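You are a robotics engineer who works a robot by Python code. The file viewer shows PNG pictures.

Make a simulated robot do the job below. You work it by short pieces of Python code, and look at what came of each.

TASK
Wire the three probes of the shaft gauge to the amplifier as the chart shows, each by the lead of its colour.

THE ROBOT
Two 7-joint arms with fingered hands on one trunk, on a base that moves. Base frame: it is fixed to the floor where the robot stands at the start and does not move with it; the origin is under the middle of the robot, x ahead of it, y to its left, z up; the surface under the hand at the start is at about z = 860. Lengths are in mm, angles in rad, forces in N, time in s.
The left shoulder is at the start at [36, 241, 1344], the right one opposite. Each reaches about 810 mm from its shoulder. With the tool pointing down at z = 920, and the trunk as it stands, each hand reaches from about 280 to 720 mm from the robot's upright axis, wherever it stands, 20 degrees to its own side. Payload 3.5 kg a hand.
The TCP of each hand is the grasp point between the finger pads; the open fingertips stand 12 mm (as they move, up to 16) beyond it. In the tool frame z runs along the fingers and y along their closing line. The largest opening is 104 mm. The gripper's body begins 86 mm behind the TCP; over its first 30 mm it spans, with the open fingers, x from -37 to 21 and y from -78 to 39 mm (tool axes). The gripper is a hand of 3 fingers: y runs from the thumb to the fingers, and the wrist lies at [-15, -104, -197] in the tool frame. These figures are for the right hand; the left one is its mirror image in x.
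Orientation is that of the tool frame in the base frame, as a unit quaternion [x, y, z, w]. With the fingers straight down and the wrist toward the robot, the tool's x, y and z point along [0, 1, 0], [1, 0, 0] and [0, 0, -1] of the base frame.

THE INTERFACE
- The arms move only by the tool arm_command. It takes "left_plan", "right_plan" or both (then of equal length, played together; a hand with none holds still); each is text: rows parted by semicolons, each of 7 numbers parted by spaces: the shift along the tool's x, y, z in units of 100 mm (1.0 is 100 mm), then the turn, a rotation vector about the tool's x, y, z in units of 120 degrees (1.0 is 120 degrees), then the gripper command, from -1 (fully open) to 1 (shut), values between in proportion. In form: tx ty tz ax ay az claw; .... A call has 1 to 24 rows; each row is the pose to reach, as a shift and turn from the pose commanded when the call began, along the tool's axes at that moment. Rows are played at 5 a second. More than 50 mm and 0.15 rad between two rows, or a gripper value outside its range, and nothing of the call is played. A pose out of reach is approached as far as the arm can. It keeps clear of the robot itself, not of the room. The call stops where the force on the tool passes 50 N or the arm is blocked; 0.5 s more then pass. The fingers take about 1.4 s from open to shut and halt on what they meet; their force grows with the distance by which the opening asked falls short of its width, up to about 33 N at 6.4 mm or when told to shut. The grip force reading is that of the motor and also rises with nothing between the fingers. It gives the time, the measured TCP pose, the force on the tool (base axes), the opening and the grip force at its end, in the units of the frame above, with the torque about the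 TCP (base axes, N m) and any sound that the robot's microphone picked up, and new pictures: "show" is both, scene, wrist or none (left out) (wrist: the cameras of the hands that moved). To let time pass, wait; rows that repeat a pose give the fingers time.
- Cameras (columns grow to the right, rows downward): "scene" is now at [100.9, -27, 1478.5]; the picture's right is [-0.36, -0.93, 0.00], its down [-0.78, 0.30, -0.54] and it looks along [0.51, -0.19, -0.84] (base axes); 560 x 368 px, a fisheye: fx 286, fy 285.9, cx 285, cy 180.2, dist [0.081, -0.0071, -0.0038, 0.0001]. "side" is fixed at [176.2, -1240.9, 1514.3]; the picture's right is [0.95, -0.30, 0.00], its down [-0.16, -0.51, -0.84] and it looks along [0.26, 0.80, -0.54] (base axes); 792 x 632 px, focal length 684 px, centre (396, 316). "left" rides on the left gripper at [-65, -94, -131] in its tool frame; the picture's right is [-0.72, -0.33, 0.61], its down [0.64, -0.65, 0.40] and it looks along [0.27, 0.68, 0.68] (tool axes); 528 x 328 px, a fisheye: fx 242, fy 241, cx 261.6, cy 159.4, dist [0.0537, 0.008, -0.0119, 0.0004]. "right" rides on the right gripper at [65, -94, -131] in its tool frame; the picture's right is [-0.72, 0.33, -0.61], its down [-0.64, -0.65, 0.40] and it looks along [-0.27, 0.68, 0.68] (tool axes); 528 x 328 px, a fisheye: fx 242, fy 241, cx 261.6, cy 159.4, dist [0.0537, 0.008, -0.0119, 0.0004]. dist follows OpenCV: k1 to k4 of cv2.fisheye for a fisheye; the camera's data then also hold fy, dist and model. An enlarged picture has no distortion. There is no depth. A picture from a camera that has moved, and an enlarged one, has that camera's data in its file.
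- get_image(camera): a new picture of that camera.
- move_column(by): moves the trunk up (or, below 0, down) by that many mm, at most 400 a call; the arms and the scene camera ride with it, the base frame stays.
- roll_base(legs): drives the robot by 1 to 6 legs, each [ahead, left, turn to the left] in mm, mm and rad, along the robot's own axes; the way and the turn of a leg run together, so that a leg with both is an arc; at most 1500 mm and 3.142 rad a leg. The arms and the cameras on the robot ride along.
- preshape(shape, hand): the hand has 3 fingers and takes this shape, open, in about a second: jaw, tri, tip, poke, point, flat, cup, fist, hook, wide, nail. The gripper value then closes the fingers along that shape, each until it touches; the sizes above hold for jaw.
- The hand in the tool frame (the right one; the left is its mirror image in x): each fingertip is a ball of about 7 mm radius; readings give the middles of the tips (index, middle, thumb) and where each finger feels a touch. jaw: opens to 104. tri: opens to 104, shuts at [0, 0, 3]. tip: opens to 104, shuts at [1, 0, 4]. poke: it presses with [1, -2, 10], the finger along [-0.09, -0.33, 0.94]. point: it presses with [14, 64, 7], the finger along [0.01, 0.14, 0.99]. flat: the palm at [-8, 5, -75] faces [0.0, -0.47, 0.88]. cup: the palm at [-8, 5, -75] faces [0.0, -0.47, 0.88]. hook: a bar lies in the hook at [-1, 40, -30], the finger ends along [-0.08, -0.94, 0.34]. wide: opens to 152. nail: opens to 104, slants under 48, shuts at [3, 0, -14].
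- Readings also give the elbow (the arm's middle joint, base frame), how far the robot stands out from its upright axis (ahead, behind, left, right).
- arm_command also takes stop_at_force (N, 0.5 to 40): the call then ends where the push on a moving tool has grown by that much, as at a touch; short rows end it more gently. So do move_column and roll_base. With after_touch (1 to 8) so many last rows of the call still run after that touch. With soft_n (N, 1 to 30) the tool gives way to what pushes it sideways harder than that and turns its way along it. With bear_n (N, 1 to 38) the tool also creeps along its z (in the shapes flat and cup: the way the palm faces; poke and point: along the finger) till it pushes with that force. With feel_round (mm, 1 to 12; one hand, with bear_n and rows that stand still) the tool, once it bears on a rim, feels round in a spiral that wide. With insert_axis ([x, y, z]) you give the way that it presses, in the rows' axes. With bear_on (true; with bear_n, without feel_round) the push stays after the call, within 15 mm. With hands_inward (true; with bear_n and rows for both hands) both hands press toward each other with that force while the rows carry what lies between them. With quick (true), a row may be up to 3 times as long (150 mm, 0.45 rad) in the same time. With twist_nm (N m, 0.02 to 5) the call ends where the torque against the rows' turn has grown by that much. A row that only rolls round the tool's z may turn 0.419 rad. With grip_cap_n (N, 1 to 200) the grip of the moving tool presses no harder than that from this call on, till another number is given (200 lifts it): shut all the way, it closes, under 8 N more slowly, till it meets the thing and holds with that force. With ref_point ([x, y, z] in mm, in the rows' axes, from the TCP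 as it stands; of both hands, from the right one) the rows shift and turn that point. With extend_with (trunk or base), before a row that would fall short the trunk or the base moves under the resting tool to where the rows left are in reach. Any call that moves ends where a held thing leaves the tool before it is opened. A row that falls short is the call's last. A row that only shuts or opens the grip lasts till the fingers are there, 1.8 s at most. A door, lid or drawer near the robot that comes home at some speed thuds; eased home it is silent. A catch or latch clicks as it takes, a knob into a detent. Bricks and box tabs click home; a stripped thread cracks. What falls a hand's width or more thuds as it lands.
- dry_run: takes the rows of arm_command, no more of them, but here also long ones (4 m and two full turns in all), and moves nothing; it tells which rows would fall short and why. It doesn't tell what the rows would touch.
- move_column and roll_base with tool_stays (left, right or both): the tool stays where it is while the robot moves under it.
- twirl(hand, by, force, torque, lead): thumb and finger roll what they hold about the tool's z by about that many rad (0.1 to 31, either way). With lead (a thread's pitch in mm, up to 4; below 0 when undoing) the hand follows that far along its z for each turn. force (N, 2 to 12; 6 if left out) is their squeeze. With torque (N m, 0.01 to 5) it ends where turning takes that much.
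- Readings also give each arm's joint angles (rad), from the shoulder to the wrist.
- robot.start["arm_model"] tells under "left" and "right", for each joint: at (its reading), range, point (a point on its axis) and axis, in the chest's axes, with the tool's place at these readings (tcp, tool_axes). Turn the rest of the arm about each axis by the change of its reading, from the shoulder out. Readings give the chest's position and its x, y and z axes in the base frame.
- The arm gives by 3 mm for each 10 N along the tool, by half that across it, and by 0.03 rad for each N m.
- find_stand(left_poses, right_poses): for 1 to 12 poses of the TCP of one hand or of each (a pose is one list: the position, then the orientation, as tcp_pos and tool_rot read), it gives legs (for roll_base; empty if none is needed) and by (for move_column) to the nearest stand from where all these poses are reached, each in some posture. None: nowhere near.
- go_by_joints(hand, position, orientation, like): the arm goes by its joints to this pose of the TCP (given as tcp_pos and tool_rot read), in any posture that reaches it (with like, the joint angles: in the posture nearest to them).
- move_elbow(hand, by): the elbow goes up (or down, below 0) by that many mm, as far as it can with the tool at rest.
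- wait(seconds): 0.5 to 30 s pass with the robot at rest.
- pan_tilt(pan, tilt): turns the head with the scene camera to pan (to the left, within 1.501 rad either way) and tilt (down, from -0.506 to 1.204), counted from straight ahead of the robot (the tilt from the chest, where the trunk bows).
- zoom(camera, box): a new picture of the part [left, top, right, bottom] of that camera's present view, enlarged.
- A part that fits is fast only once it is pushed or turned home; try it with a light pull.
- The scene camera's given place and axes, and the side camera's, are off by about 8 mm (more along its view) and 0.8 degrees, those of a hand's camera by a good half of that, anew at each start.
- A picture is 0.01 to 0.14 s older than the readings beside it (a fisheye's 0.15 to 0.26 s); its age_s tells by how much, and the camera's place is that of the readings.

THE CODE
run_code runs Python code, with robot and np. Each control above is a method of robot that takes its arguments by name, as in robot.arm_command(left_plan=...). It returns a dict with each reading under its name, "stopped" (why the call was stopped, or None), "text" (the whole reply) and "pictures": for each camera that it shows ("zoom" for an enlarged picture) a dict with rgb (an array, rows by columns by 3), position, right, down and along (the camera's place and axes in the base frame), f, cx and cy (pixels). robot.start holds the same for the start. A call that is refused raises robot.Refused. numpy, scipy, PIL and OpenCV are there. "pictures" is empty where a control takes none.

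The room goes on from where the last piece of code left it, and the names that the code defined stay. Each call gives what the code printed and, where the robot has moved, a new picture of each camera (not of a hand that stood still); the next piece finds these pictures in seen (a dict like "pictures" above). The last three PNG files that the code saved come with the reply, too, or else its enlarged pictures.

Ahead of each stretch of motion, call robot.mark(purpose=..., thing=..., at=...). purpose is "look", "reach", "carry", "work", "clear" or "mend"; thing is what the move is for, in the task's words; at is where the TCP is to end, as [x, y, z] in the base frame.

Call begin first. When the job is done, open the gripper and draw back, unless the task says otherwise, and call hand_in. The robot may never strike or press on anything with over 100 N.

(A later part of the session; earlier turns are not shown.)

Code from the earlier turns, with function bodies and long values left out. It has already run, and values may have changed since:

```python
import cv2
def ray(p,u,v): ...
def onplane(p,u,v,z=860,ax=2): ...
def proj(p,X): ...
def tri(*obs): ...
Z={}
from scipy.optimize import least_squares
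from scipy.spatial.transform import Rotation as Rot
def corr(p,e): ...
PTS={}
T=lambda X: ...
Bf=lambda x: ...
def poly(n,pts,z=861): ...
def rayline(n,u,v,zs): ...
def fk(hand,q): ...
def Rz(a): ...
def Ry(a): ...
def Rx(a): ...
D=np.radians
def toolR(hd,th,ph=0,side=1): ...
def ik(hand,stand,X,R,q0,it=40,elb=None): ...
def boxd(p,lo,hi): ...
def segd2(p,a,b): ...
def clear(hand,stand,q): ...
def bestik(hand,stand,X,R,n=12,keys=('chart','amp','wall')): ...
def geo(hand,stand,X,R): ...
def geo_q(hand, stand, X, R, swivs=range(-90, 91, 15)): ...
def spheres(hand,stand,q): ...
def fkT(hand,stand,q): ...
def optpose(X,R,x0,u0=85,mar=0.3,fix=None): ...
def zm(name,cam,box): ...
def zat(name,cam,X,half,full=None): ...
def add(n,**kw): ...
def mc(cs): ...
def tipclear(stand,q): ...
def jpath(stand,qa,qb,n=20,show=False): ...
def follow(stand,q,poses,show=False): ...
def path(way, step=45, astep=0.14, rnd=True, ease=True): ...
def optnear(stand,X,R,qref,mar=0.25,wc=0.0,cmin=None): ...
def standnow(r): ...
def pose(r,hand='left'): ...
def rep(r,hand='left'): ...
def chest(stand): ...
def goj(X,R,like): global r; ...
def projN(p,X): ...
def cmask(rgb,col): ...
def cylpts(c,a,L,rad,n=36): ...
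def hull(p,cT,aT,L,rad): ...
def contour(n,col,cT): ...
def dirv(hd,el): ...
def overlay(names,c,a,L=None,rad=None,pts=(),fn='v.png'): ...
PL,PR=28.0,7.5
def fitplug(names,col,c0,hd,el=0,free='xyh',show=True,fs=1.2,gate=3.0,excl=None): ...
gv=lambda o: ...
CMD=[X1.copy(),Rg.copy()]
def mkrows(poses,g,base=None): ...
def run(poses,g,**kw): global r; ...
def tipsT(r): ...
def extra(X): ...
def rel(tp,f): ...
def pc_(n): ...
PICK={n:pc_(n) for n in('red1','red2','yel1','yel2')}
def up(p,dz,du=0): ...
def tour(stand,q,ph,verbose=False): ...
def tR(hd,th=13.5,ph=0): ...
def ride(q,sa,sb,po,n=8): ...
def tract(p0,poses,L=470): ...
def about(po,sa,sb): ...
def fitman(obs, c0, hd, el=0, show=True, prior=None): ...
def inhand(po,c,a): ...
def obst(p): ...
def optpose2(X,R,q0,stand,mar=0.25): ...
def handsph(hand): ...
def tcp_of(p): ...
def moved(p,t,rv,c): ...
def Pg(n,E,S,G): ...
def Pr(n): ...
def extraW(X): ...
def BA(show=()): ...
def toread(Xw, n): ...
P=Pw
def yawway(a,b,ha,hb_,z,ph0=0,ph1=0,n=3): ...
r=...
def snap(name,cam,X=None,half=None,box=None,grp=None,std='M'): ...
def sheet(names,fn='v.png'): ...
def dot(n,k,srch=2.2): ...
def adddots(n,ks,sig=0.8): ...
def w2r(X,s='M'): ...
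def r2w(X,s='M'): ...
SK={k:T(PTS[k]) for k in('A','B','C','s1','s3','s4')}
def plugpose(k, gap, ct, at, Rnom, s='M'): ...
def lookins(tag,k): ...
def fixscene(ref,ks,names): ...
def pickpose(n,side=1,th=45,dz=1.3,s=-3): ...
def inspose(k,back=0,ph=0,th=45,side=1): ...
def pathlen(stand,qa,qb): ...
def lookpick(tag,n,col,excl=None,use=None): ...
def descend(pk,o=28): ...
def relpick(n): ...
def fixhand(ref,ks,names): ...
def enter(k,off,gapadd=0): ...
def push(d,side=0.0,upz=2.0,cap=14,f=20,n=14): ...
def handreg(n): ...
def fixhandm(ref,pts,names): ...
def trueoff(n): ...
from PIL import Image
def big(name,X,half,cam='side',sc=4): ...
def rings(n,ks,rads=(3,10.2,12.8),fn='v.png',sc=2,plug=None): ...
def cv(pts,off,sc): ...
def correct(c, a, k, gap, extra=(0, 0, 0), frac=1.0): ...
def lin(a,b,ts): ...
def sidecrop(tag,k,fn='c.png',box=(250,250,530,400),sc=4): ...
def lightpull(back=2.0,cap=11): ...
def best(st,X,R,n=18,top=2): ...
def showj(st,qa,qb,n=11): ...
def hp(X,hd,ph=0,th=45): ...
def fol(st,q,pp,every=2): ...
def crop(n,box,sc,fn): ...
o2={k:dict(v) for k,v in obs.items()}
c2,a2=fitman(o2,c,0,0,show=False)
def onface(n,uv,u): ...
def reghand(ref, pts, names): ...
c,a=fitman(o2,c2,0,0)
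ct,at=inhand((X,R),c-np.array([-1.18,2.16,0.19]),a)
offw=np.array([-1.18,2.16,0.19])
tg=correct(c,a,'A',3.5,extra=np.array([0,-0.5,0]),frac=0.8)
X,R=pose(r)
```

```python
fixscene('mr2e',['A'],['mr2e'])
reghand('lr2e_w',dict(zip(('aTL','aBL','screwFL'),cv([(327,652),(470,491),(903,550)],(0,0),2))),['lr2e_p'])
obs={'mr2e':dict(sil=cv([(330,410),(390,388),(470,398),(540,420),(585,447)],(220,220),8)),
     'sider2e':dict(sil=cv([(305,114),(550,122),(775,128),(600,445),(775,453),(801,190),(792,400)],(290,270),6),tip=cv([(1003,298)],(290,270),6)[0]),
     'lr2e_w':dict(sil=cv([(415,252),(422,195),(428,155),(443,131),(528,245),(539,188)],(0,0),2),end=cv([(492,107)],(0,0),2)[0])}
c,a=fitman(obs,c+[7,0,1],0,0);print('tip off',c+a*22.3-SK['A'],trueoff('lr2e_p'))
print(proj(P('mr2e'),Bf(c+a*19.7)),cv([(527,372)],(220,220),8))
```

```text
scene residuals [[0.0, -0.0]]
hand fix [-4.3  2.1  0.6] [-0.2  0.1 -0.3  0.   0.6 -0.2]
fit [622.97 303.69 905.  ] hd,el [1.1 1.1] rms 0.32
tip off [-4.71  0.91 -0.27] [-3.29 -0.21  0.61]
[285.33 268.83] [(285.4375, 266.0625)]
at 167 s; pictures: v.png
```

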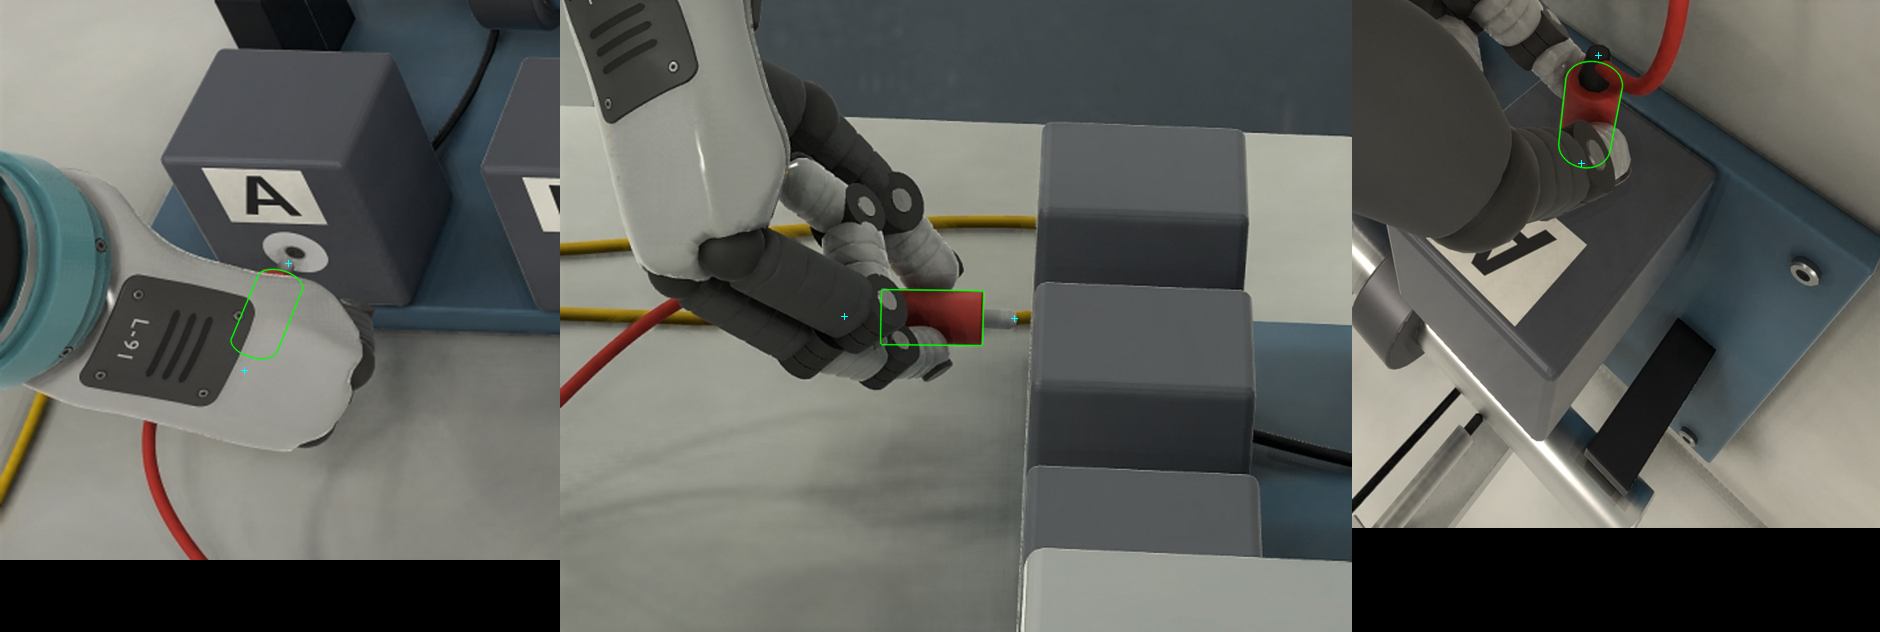

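```python
robot.mark(purpose="work",thing="red lead's second plug into probe A",at=Bf(pose(r)[0]+[13,-1,0]).round().tolist())
enter('A',np.array([-4.7,1.1,0.1]))
sidecrop('r2f','A',box=(270,255,510,385),sc=5)
```

```text
t 169.0 stopped stopped in row 8 (left hand): the force on the tool changed by as much as was asked; the commanded pose now lies on the row's line, as far along as the tool got X [626.4 301.4 908.3] F [-1.7  0.2 -0.2] tq [ 0.   -0.01 -0.03] open 10.4 grip 8.5
   q [1.136, 1.438, -1.932, 1.688, 0.424, -0.23, -0.436] elbow [ 347.  424. 1301.] tips [[0.6, 12.8, 4.2], [7.6, -2.3, -57.4], [-1.4, -11.7, 3.6]]
   > left_touch: [[-1.1, 7.6, 4.2], -, [-0.4, -6.8, 4.7]]
   > left joints allow a turn about the tool's z of: [0.0, 0.0]
   > stopped in row 8 (left hand): the force on the tool changed by as much as was asked; the commanded pose now lies on the row's line, as far along as the tool got
   err [-3.52 -1.33 -0.4 ] [ 0.05  0.05 -0.46]
pin depth by travel 3.1
at 169 s; pictures: scene, left, side, c.png
```

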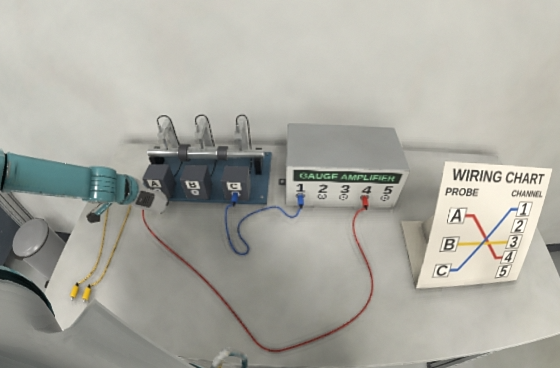

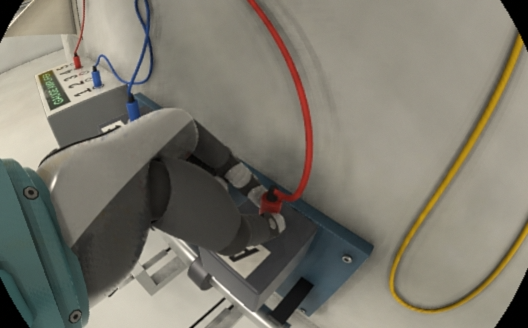

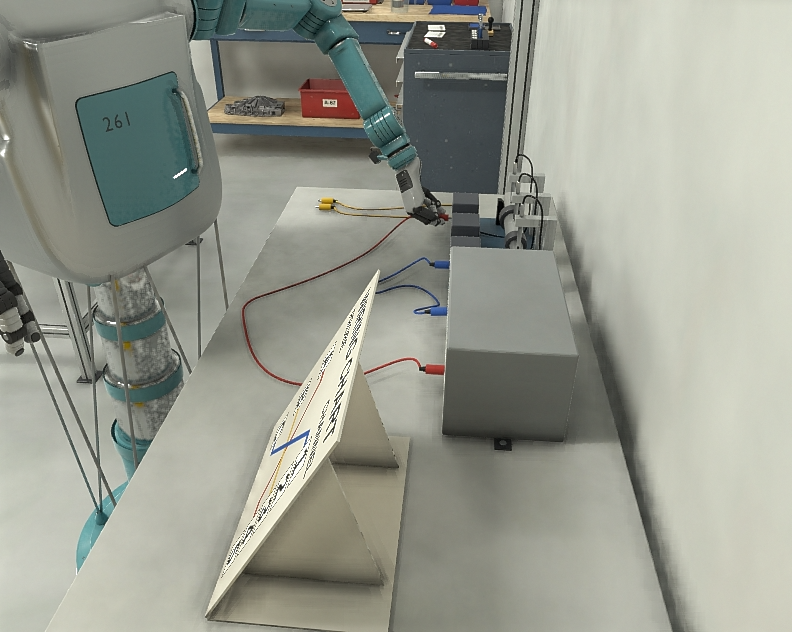

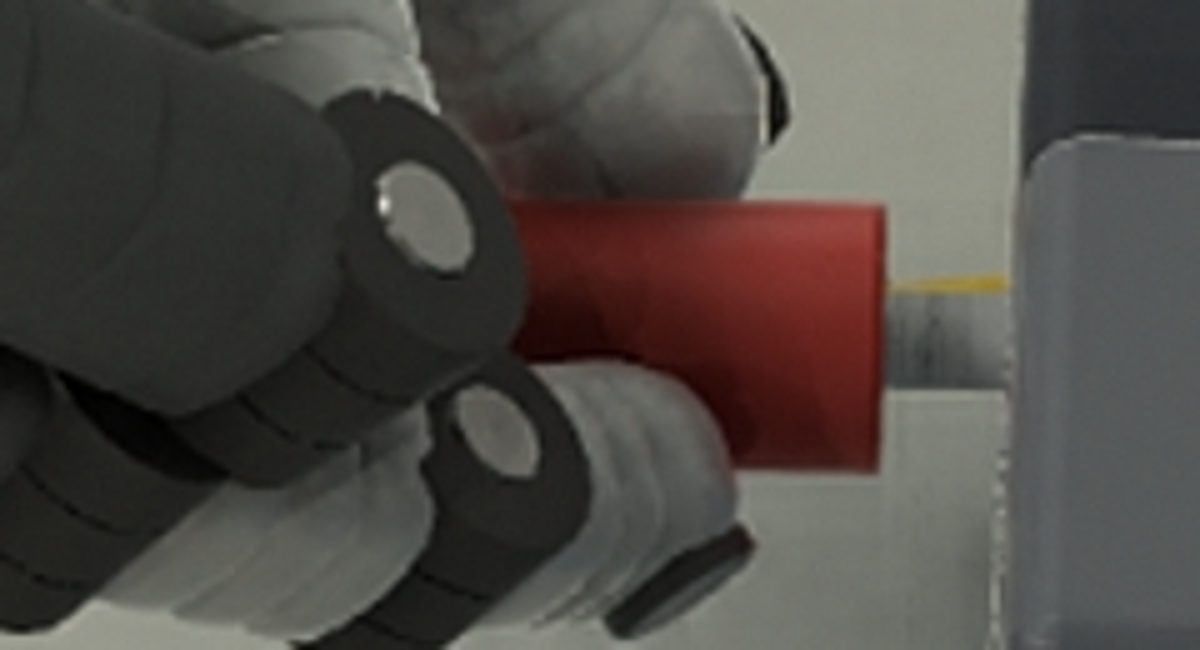

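```python
CMD[1]=tg[1].copy()
push(10,0.6,0.2,cap=14,f=18,n=8)
sidecrop('r2g','A',box=(270,255,510,385),sc=5)
```

```text
t 171.2 stopped None X [632.6 303.9 909.4] F [-11.8  -0.3   0. ] tq [0.05 0.04 0.  ] open 12.7 grip 14.1
   q [1.18, 1.424, -1.972, 1.658, 0.513, -0.216, -0.513] elbow [ 353.  423. 1300.] tips [[-2.4, 12.1, 3.2], [7.6, -2.3, -57.4], [-0.4, -11.0, 1.8]]
   > left_touch: [[-1.9, 8.5, 3.8], -, [-2.0, -6.5, 2.7]]
   > left joints allow a turn about the tool's z of: [0.0, 0.0]
   err [-3.78  1.9   0.9 ] [ 0.01  0.19 -0.41]
at 171 s; pictures: scene, left, side, c.png
```

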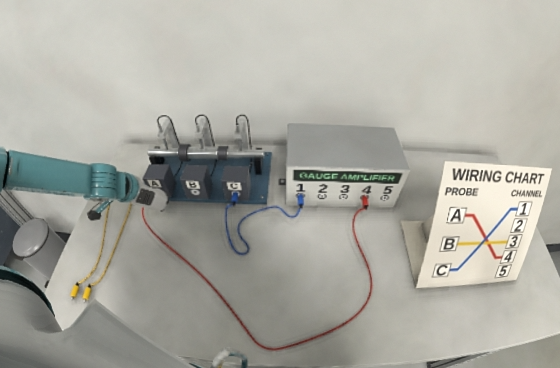

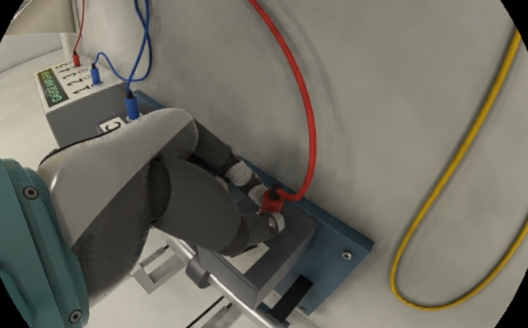

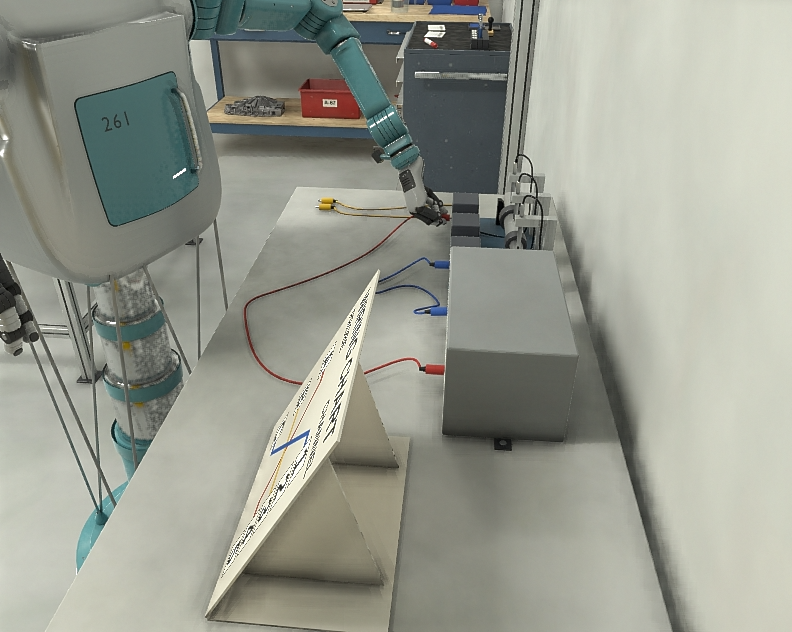

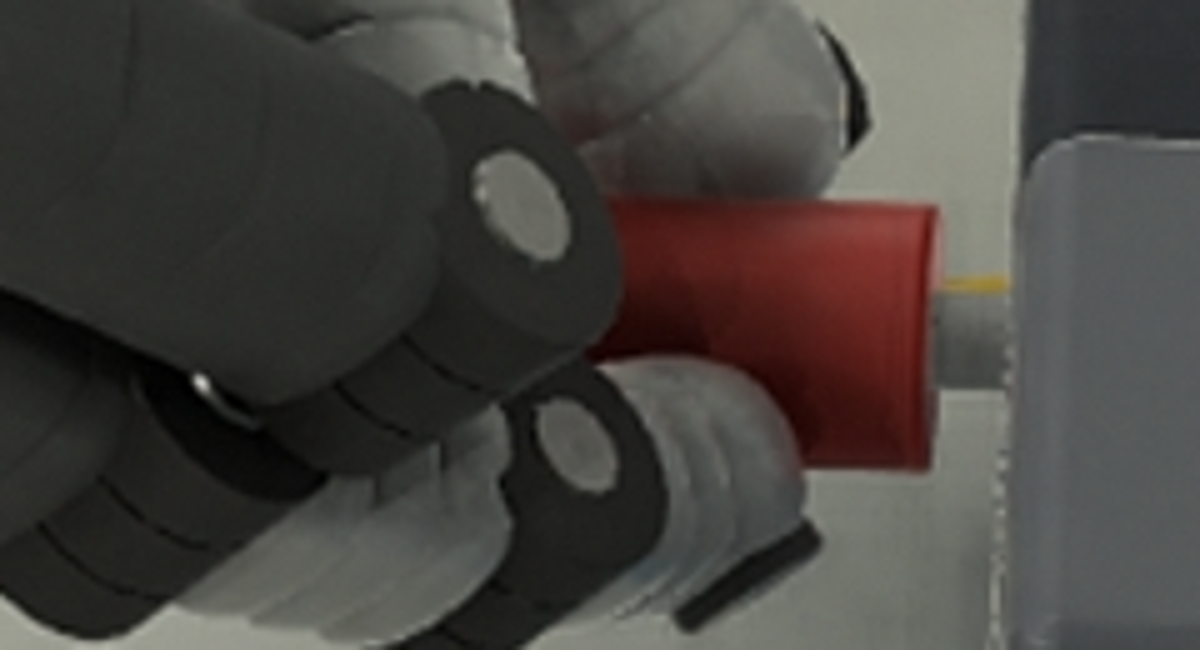

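```python
push(8.5,-1.8,0.0,cap=15,f=9,n=8)
sidecrop('r2h','A',box=(270,255,510,385),sc=5)
```

```text
t 173.3 stopped None X [638.2 301.8 910.4] F [-16.   -0.6   2.8] tq [ 0.01  0.08 -0.01] open 12.6 grip 14.7
   q [1.213, 1.407, -1.997, 1.639, 0.569, -0.218, -0.557] elbow [ 354.  415. 1301.] tips [[-0.7, 11.9, 2.3], [7.6, -2.3, -57.4], [-1.9, -11.2, 2.7]]
   > left_touch: [[-0.9, 7.9, 3.4], -, [-2.1, -6.5, 3.2]]
   > left joints allow a turn about the tool's z of: [3.491, 0.0]
   > heard: snap
   err [-6.64  1.63  1.9 ] [ 0.26  0.39 -0.14]
at 173 s; pictures: scene, left, side, c.png
```

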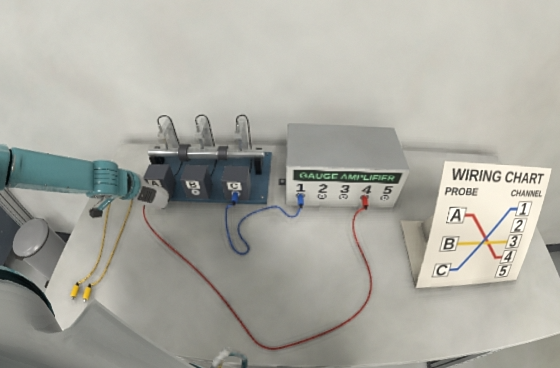

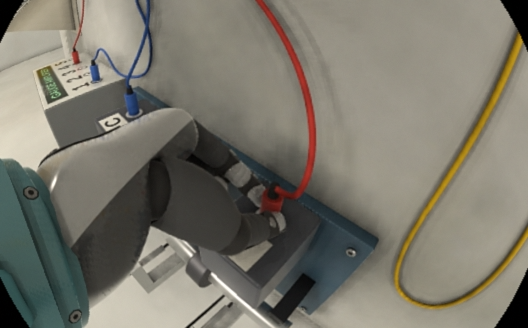

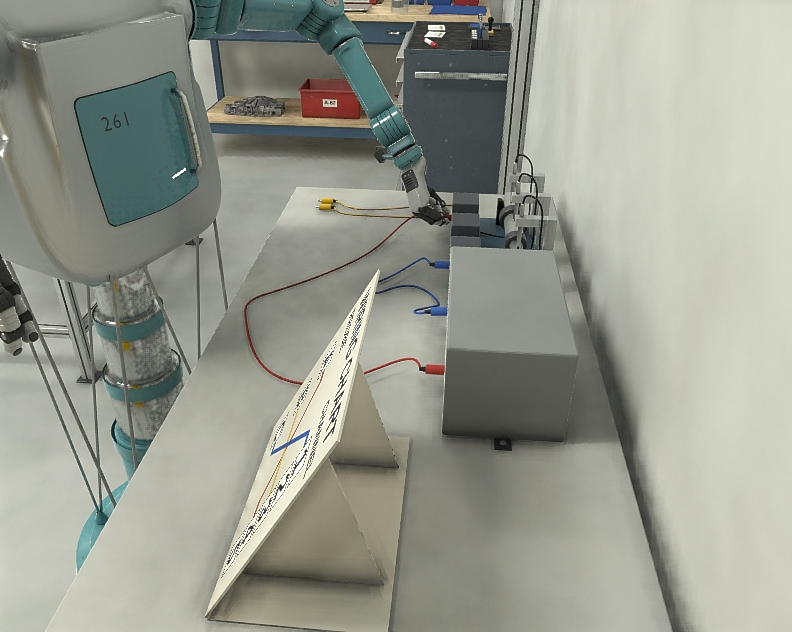

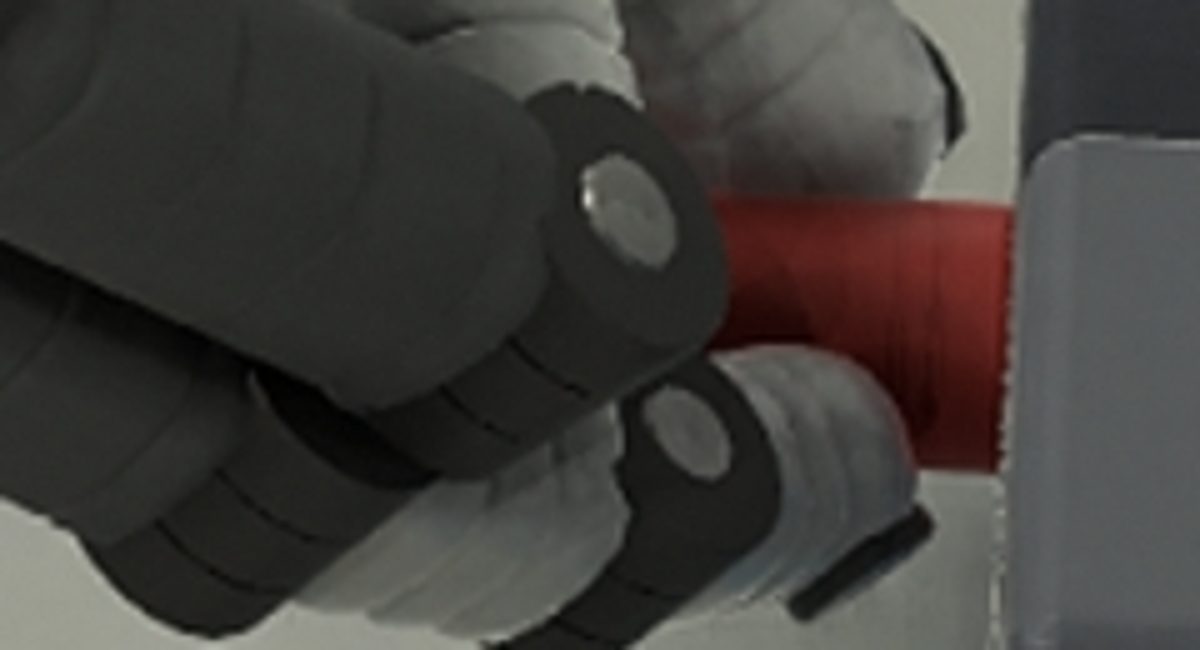

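```python
robot.mark(purpose="work",thing="light pull on the red plug in probe A",at=Bf(pose(r)[0]+[-3,0,0]).round().tolist())
lightpull(4.6)
sidecrop('r2i','A',box=(270,255,510,385),sc=5)
```

```text
t 174.6 stopped None X [635.9 302.9 911.7] F [-1.3 -1.  -3.8] tq [-0.04  0.   -0.04] open 11.0 grip 11.6
   q [1.176, 1.424, -1.962, 1.66, 0.508, -0.22, -0.51] elbow [ 355.  422. 1301.] tips [[-1.1, 13.3, 4.2], [7.6, -2.3, -57.4], [-0.2, -11.2, 3.4]]
   > left_mean force: [-1.71, -0.21, -3.62]
   > left_touch: [[-1.4, 8.2, 4.1], -, [-1.2, -6.0, 3.4]]
   > left joints allow a turn about the tool's z of: [0.0, 0.0]
   err [2.3  1.91 1.95] [ 0.15  0.06 -0.42]
at 175 s; pictures: scene, side, c.png
```

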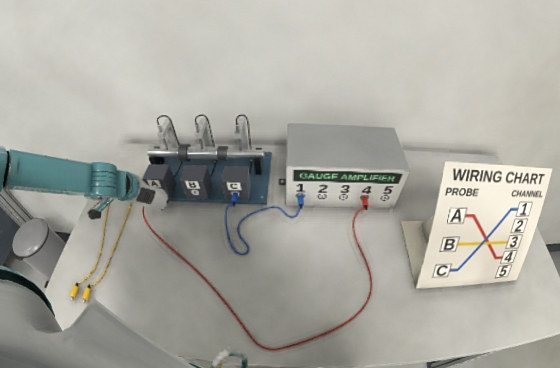

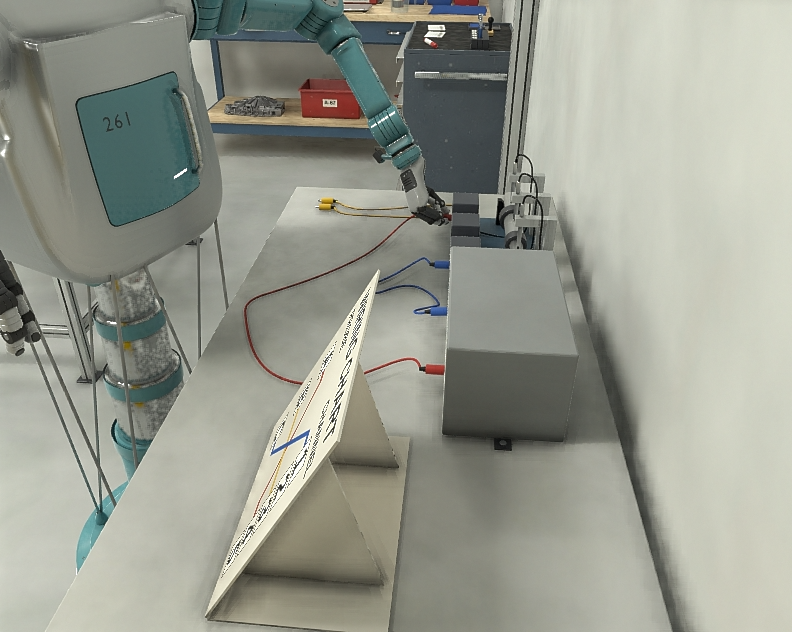

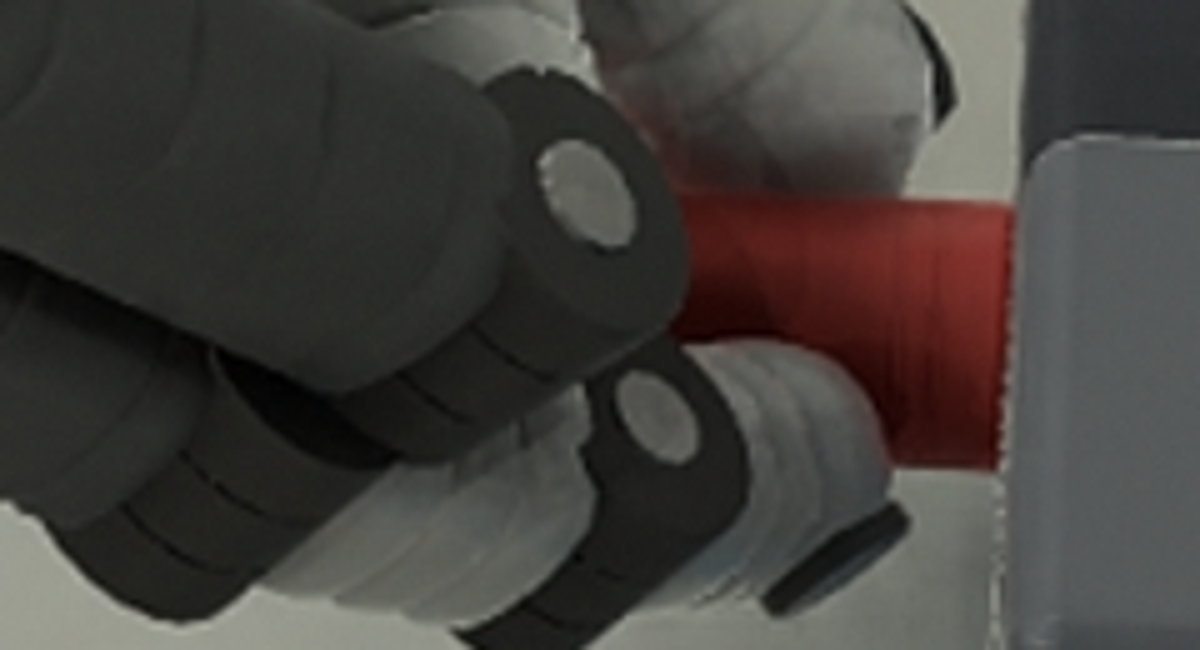

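```python
a=(CMD[0].copy(),CMD[1].copy());b=(a[0]+[-3,-0.3,-1.5],a[1])
run(lin(a,b,(.5,1,1,1)),1,grip_cap_n=11)
sidecrop('r2j','A',box=(270,255,510,385),sc=5)
```

```text
t 175.5 stopped None X [634.5 302.6 910.3] F [ 3.8  0.2 -0.9] tq [-0.02 -0.04  0.02] open 10.9 grip 11.2
   q [1.154, 1.426, -1.943, 1.663, 0.468, -0.222, -0.475] elbow [ 349.  423. 1302.] tips [[-1.1, 13.3, 4.2], [7.6, -2.3, -57.4], [1.1, -11.0, 3.6]]
   > left_mean force: [2.83, -1.14, -0.97]
   > left_touch: [[-1.2, 8.6, 3.8], -, [-0.1, -6.8, 4.2]]
   > left joints allow a turn about the tool's z of: [0.0, 0.0]
   err [3.89 1.94 2.05] [ 0.07 -0.22 -0.43]
at 176 s; pictures: scene, side, c.png
```

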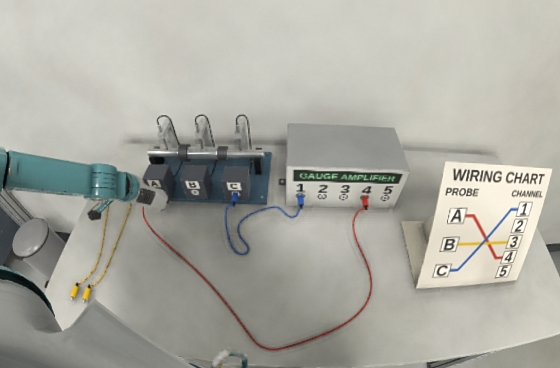

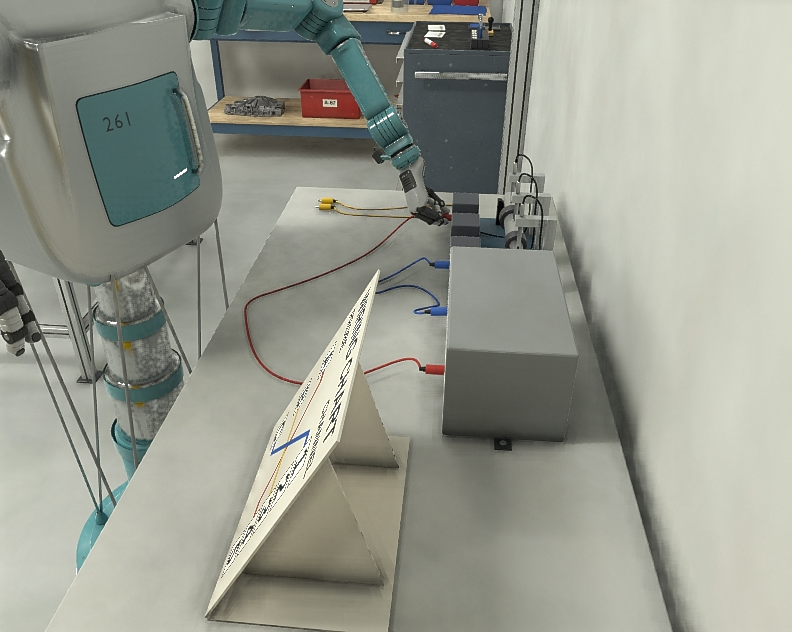

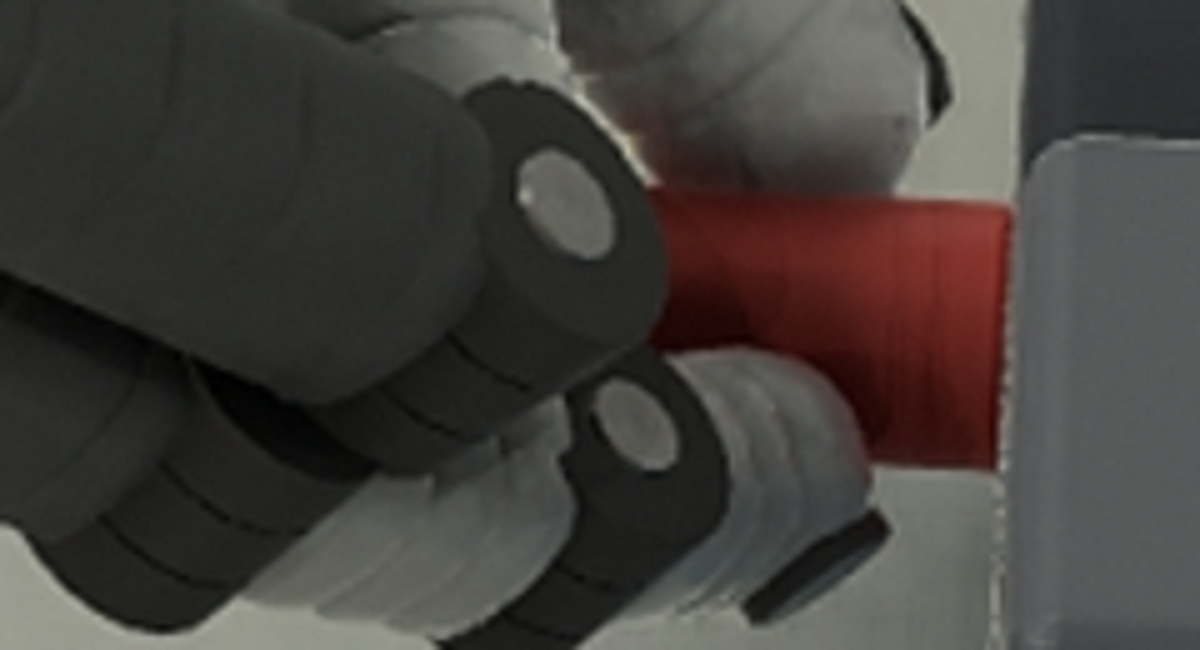

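```python
PICK['yel2']=(np.array([350.,421.,868.]),D(183.5));PICK['yel1']=(np.array([349.2,459.5,868.]),D(183.8))
Xe=CMD[0]+[2.5,0.5,0.5];R=CMD[1].copy()
robot.mark(purpose="clear",thing="red plug in probe A",at=Bf(Xe+[-30,-15,35]).round().tolist())
run([(Xe,R)]*3,gv(27))
sidecrop('r2k','A',box=(270,255,510,385),sc=5)
pk=pickpose('yel2',s=-3.5);pk=(pk[0]+[0,-1,0],pk[1])
way=[(Xe,R),(Xe+[-34,-14,34],R),hp([490,350,962],62,16),hp([395,405,940],138,0),up(pk,30)]
pp=path(way,45,0.165);print(len(pp))
q=fol(standnow(r),np.array(r['left_joint angles']),pp,3)
rows=mkrows(pp,gv(26));print(robot.dry_run(left_plan=rows)['text'])
```

```text
t 176.6 stopped None X [634.4 303.5 910. ] F [0.6 0.5 0. ] tq [-0.01  0.02  0.01] open 24.8 grip 0.1
   q [1.171, 1.428, -1.957, 1.663, 0.497, -0.222, -0.503] elbow [ 350.  422. 1303.] tips [[-0.7, 20.4, 3.9], [8.7, -3.0, -55.5], [1.3, -20.0, 2.6]]
   > left_mean force: [0.43, -0.06, -0.43]
   > left joints allow a turn about the tool's z of: [0.0, 0.0]
   err [1.26 2.26 1.25] [ 0.15  0.06 -0.42]
22
     True [618. 295. 924.] [ 1.17  1.48 -1.93  1.77  0.46 -0.29 -0.47] [ 337.  429. 1308.]
     True [562. 308. 949.] [ 1.11  1.6  -1.92  2.07  0.04 -0.64  0.21] [ 306.  447. 1324.]
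     True [514. 336. 957.] [ 1.09  1.62 -1.98  2.22 -0.03 -1.02  0.69] [ 299.  450. 1326.]
     True [473. 360. 957.] [ 1.08  1.55 -2.01  2.26  0.08 -1.4   1.09] [ 315.  442. 1315.]
     True [438. 380. 950.] [ 1.06  1.44 -2.    2.19  0.32 -1.69  1.49] [ 340.  426. 1297.]
     True [406. 399. 941.] [ 1.04  1.4  -1.94  2.06  0.64 -1.78  1.85] [ 348.  419. 1290.]
     True [375. 414. 922.] [ 1.    1.38 -1.89  1.83  1.01 -1.71  2.04] [ 351.  416. 1285.]
     True [354. 423. 902.] [ 0.95  1.36 -1.86  1.58  1.33 -1.61  2.1 ] [ 352.  414. 1280.]
  n 22 bad 0 margin 0.23 maxdq 0.32 {'chart': 548, 'amp': 295, 'wall': 282, 'gauge': 35, 'table': 151} [ 0.95  1.36 -1.86  1.58  1.33 -1.61  2.1 ]
left hand would fall short: row 22 (row 22: joint 1, 5 at its end (1 is at the shoulder); short by 3.0 mm and 1.641 rad; another posture of the arm reaches the last pose; with extend_with the robot looks for a place from which the rows are in reach)
left fingertips at the last pose, as now bent (base frame): [[498.0, 275.0, 901.0], [523.0, 240.0, 948.0], [484.0, 237.0, 902.0]]
at 177 s; pictures: scene, left, side, c.png
```

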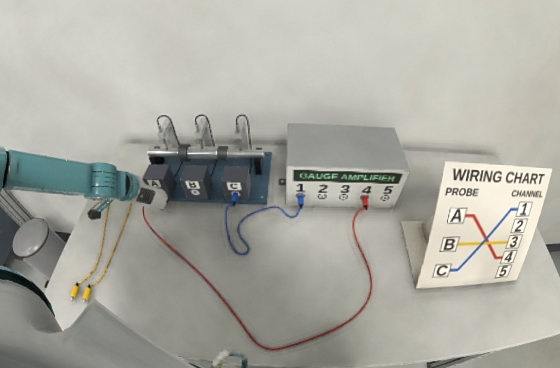

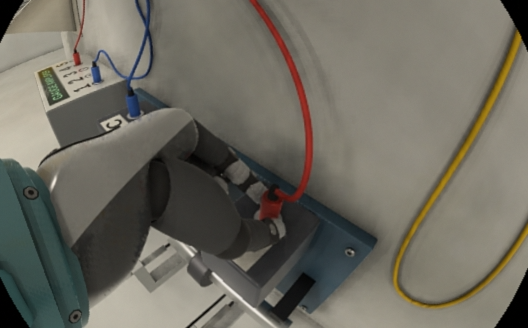

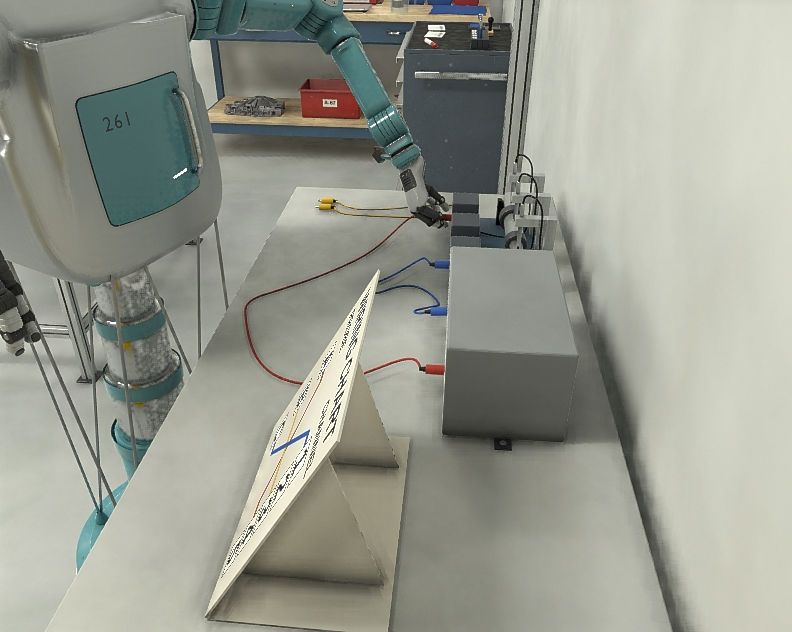

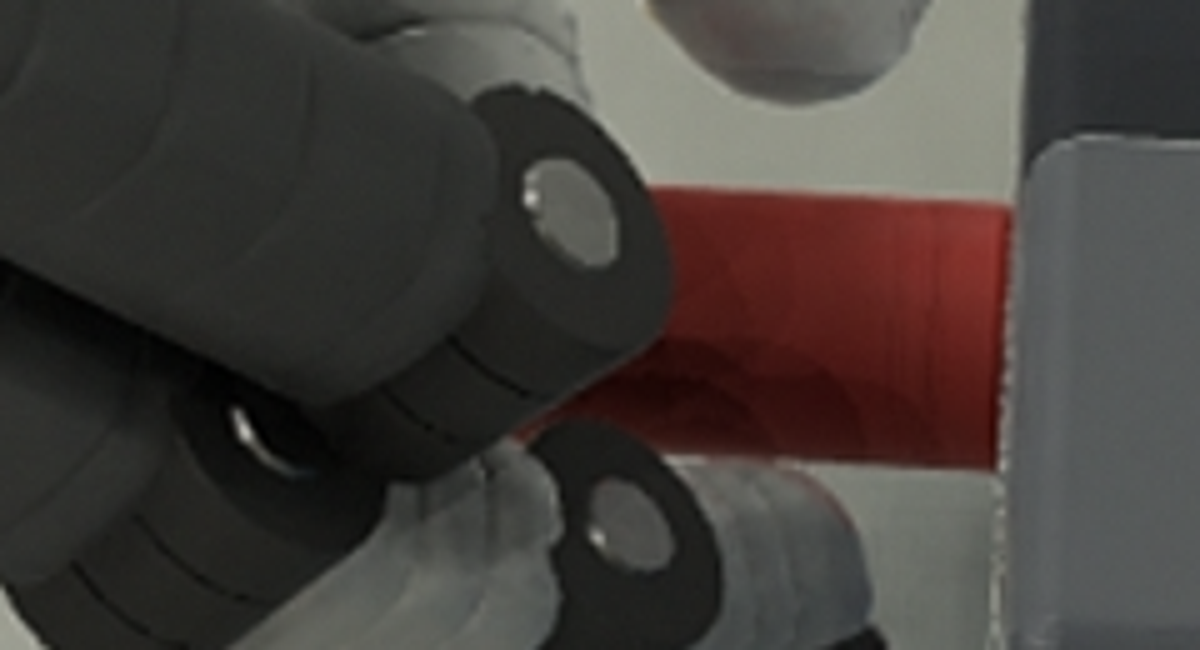

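```python
def mkrows(poses,g,base=None):
    X0,R0=base if base is not None else CMD
    gs=g if hasattr(g,'__len__') else [g]*len(poses)
    rows=[];prev=np.zeros(3)
    for (X,R),gg in zip(poses,gs):
        t=R0.T@(X-X0)/100;v=Rot.from_matrix(R0.T@R).as_rotvec();n=np.linalg.norm(v)
        if n>1e-6:
            v2=v*(1-2*np.pi/n)
            if np.linalg.norm(v2-prev)<np.linalg.norm(v-prev): v=v2
        prev=v
        rows.append(' '.join('%.5f'%x for x in np.r_[t,v/D(120),gg]))
    return '; '.join(rows)
def steps(pp):
    ps=[tuple(CMD)]+list(pp);rv=np.array([[float(x) for x in row.split()][3:6] for row in mkrows(pp,0).split(';')])*D(120)
    return round(max(np.linalg.norm(a[0]-b[0]) for a,b in zip(ps,ps[1:])),1),round(max(Rot.from_matrix(a[1].T@b[1]).magnitude() for a,b in zip(ps,ps[1:])),3),round(np.linalg.norm(np.diff(np.vstack([np.zeros(3),rv]),axis=0),axis=1).max(),3)
way=[(Xe,R),(Xe+[-34,-14,36],toolR(D(9),D(45),D(28),1)),hp([490,350,962],62,16),hp([395,405,940],138,0),up(pk,30)]
pp=path(way,46,0.147);print(len(pp),steps(pp))
print([p[0].round().tolist() for p in pp[:4]])
print(robot.dry_run(left_plan=mkrows(pp,gv(26)))['text'])
```

```text
24 (np.float64(35.0), 0.142, np.float64(0.149))
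[[619.0, 295.0, 924.0], [590.0, 295.0, 944.0], [577.0, 300.0, 948.0], [562.0, 308.0, 951.0]]
every row is in reach
left fingertips at the last pose, as now bent (base frame): [[498.0, 275.0, 901.0], [523.0, 240.0, 948.0], [484.0, 237.0, 902.0]]
at 177 s; pictures: scene, side
```

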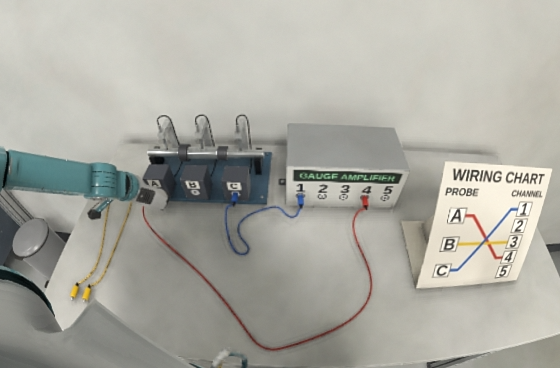

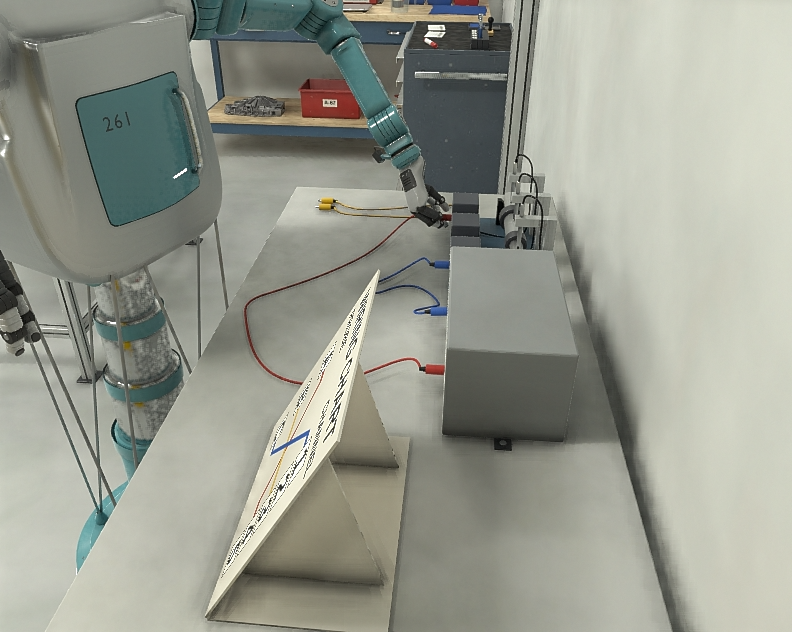

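```python
robot.mark(purpose="reach",thing="yellow lead's first plug",at=Bf(pk[0]).round().tolist())
run(pp,gv(26))
f=lookpick('y2a','yel2','yellow');relpick('yel2')
```

```text
t 181.7 stopped None X [355.6 426.6 902.2] F [-0.7  0.4 -0.5] tq [ 0.05 -0.01  0.01] open 26.8 grip 0.0
   q [0.848, 1.372, -1.744, 1.58, 1.299, -1.63, 2.087] elbow [ 349.  416. 1277.] tips [[-0.7, 20.4, 3.9], [9.2, -3.2, -46.4], [0.2, -21.5, 2.6]]
   > left joints allow a turn about the tool's z of: [3.142, -1.222]
   err [ 1.27  3.77 -0.14] [ 0.2   0.27 -0.24]
fit [352.41, 418.54, 868.0] hd,el [198.1   0. ] L,r [28.0, 7.5] med 0.87 166
tips rel. plug (s from rear, lateral, up) [[9.3, -23.6, 31.0], [9.3, 18.3, 32.4]]
at 182 s; pictures: scene, left, side, v.png
```

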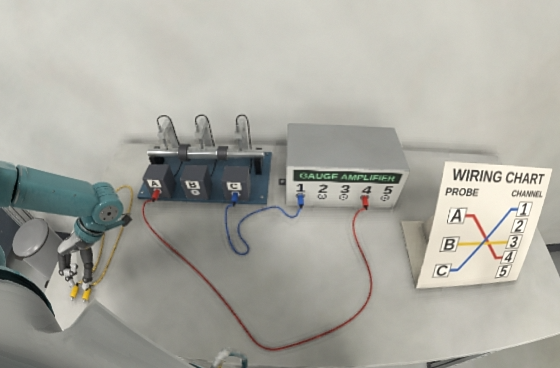

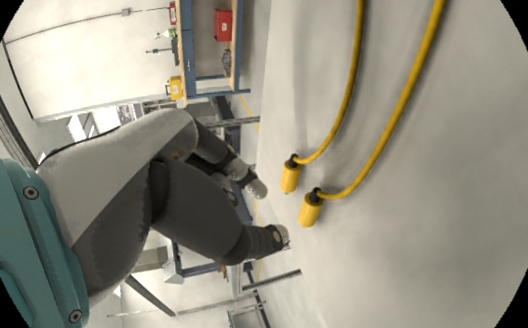

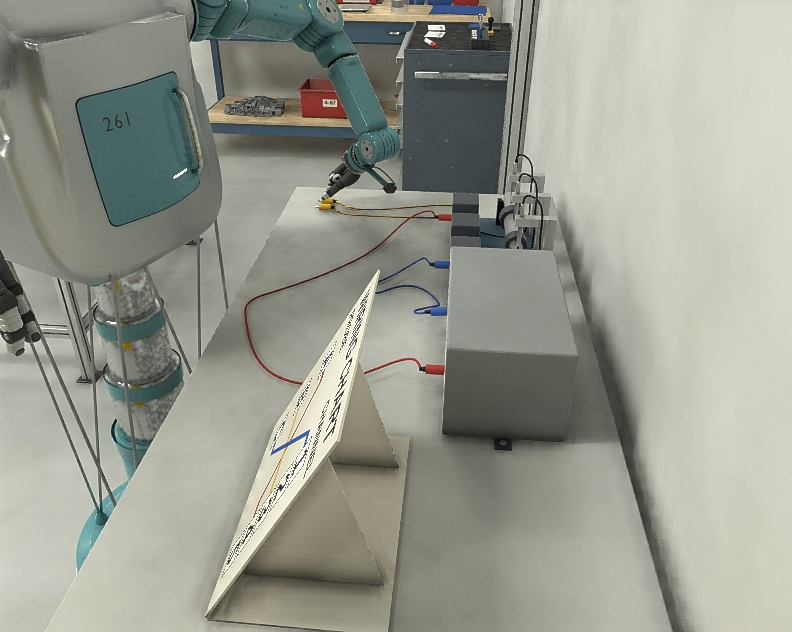

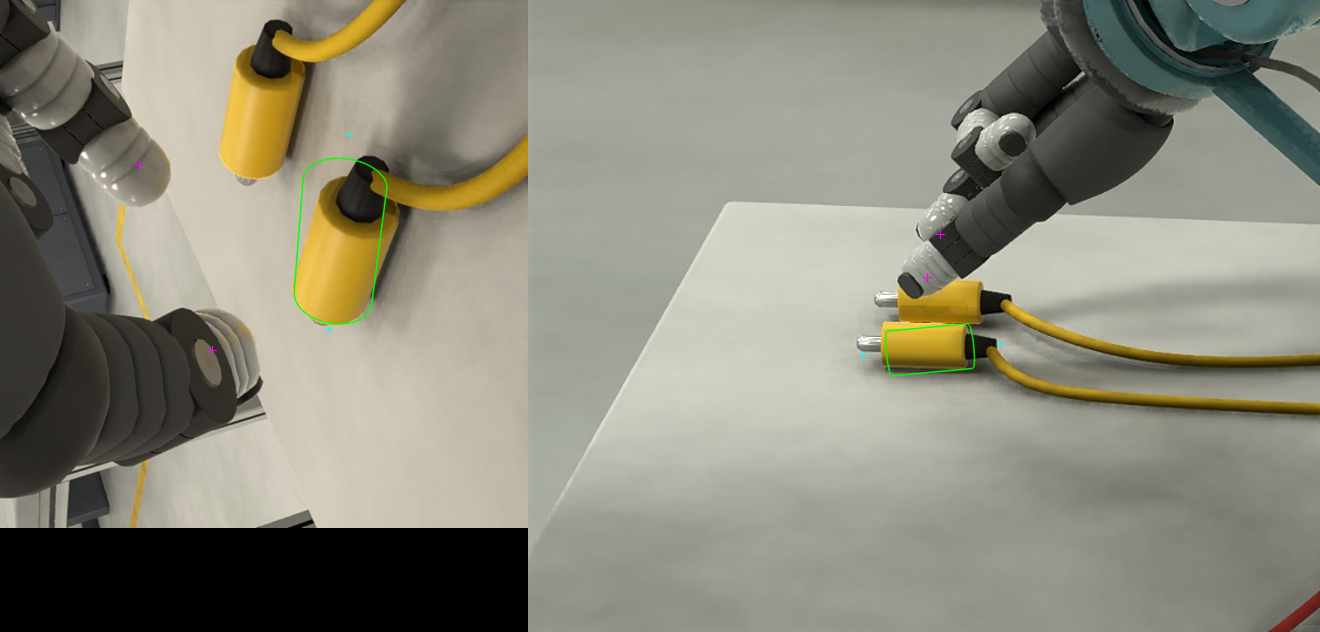

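```python
snap('m_y2a','scene',PICK['yel2'][0]+[0,10,15],30)
crop('ly2a_p',(200,0,420,340),3,'v.png')
p=P('m_y2a');im=p['rgb'].copy()
for t in tipsT(r)[[0,2]]: cv2.drawMarker(im,tuple(int(round(x)) for x in proj(p,Bf(r2w(t)))),(255,0,255),cv2.MARKER_CROSS,9)
for n in ('yel1','yel2'):
    uv,H=hull(p,PICK[n][0],dirv(PICK[n][1],0),PL,PR);cv2.polylines(im,[(uv[H.vertices]*8).round().astype(np.int32)],True,(0,255,0),1,cv2.LINE_AA,3)
Image.fromarray(im).resize((1120,1120),Image.BICUBIC).save('v2.png')
```

```text
at 182 s; pictures: v.png, v2.png
```

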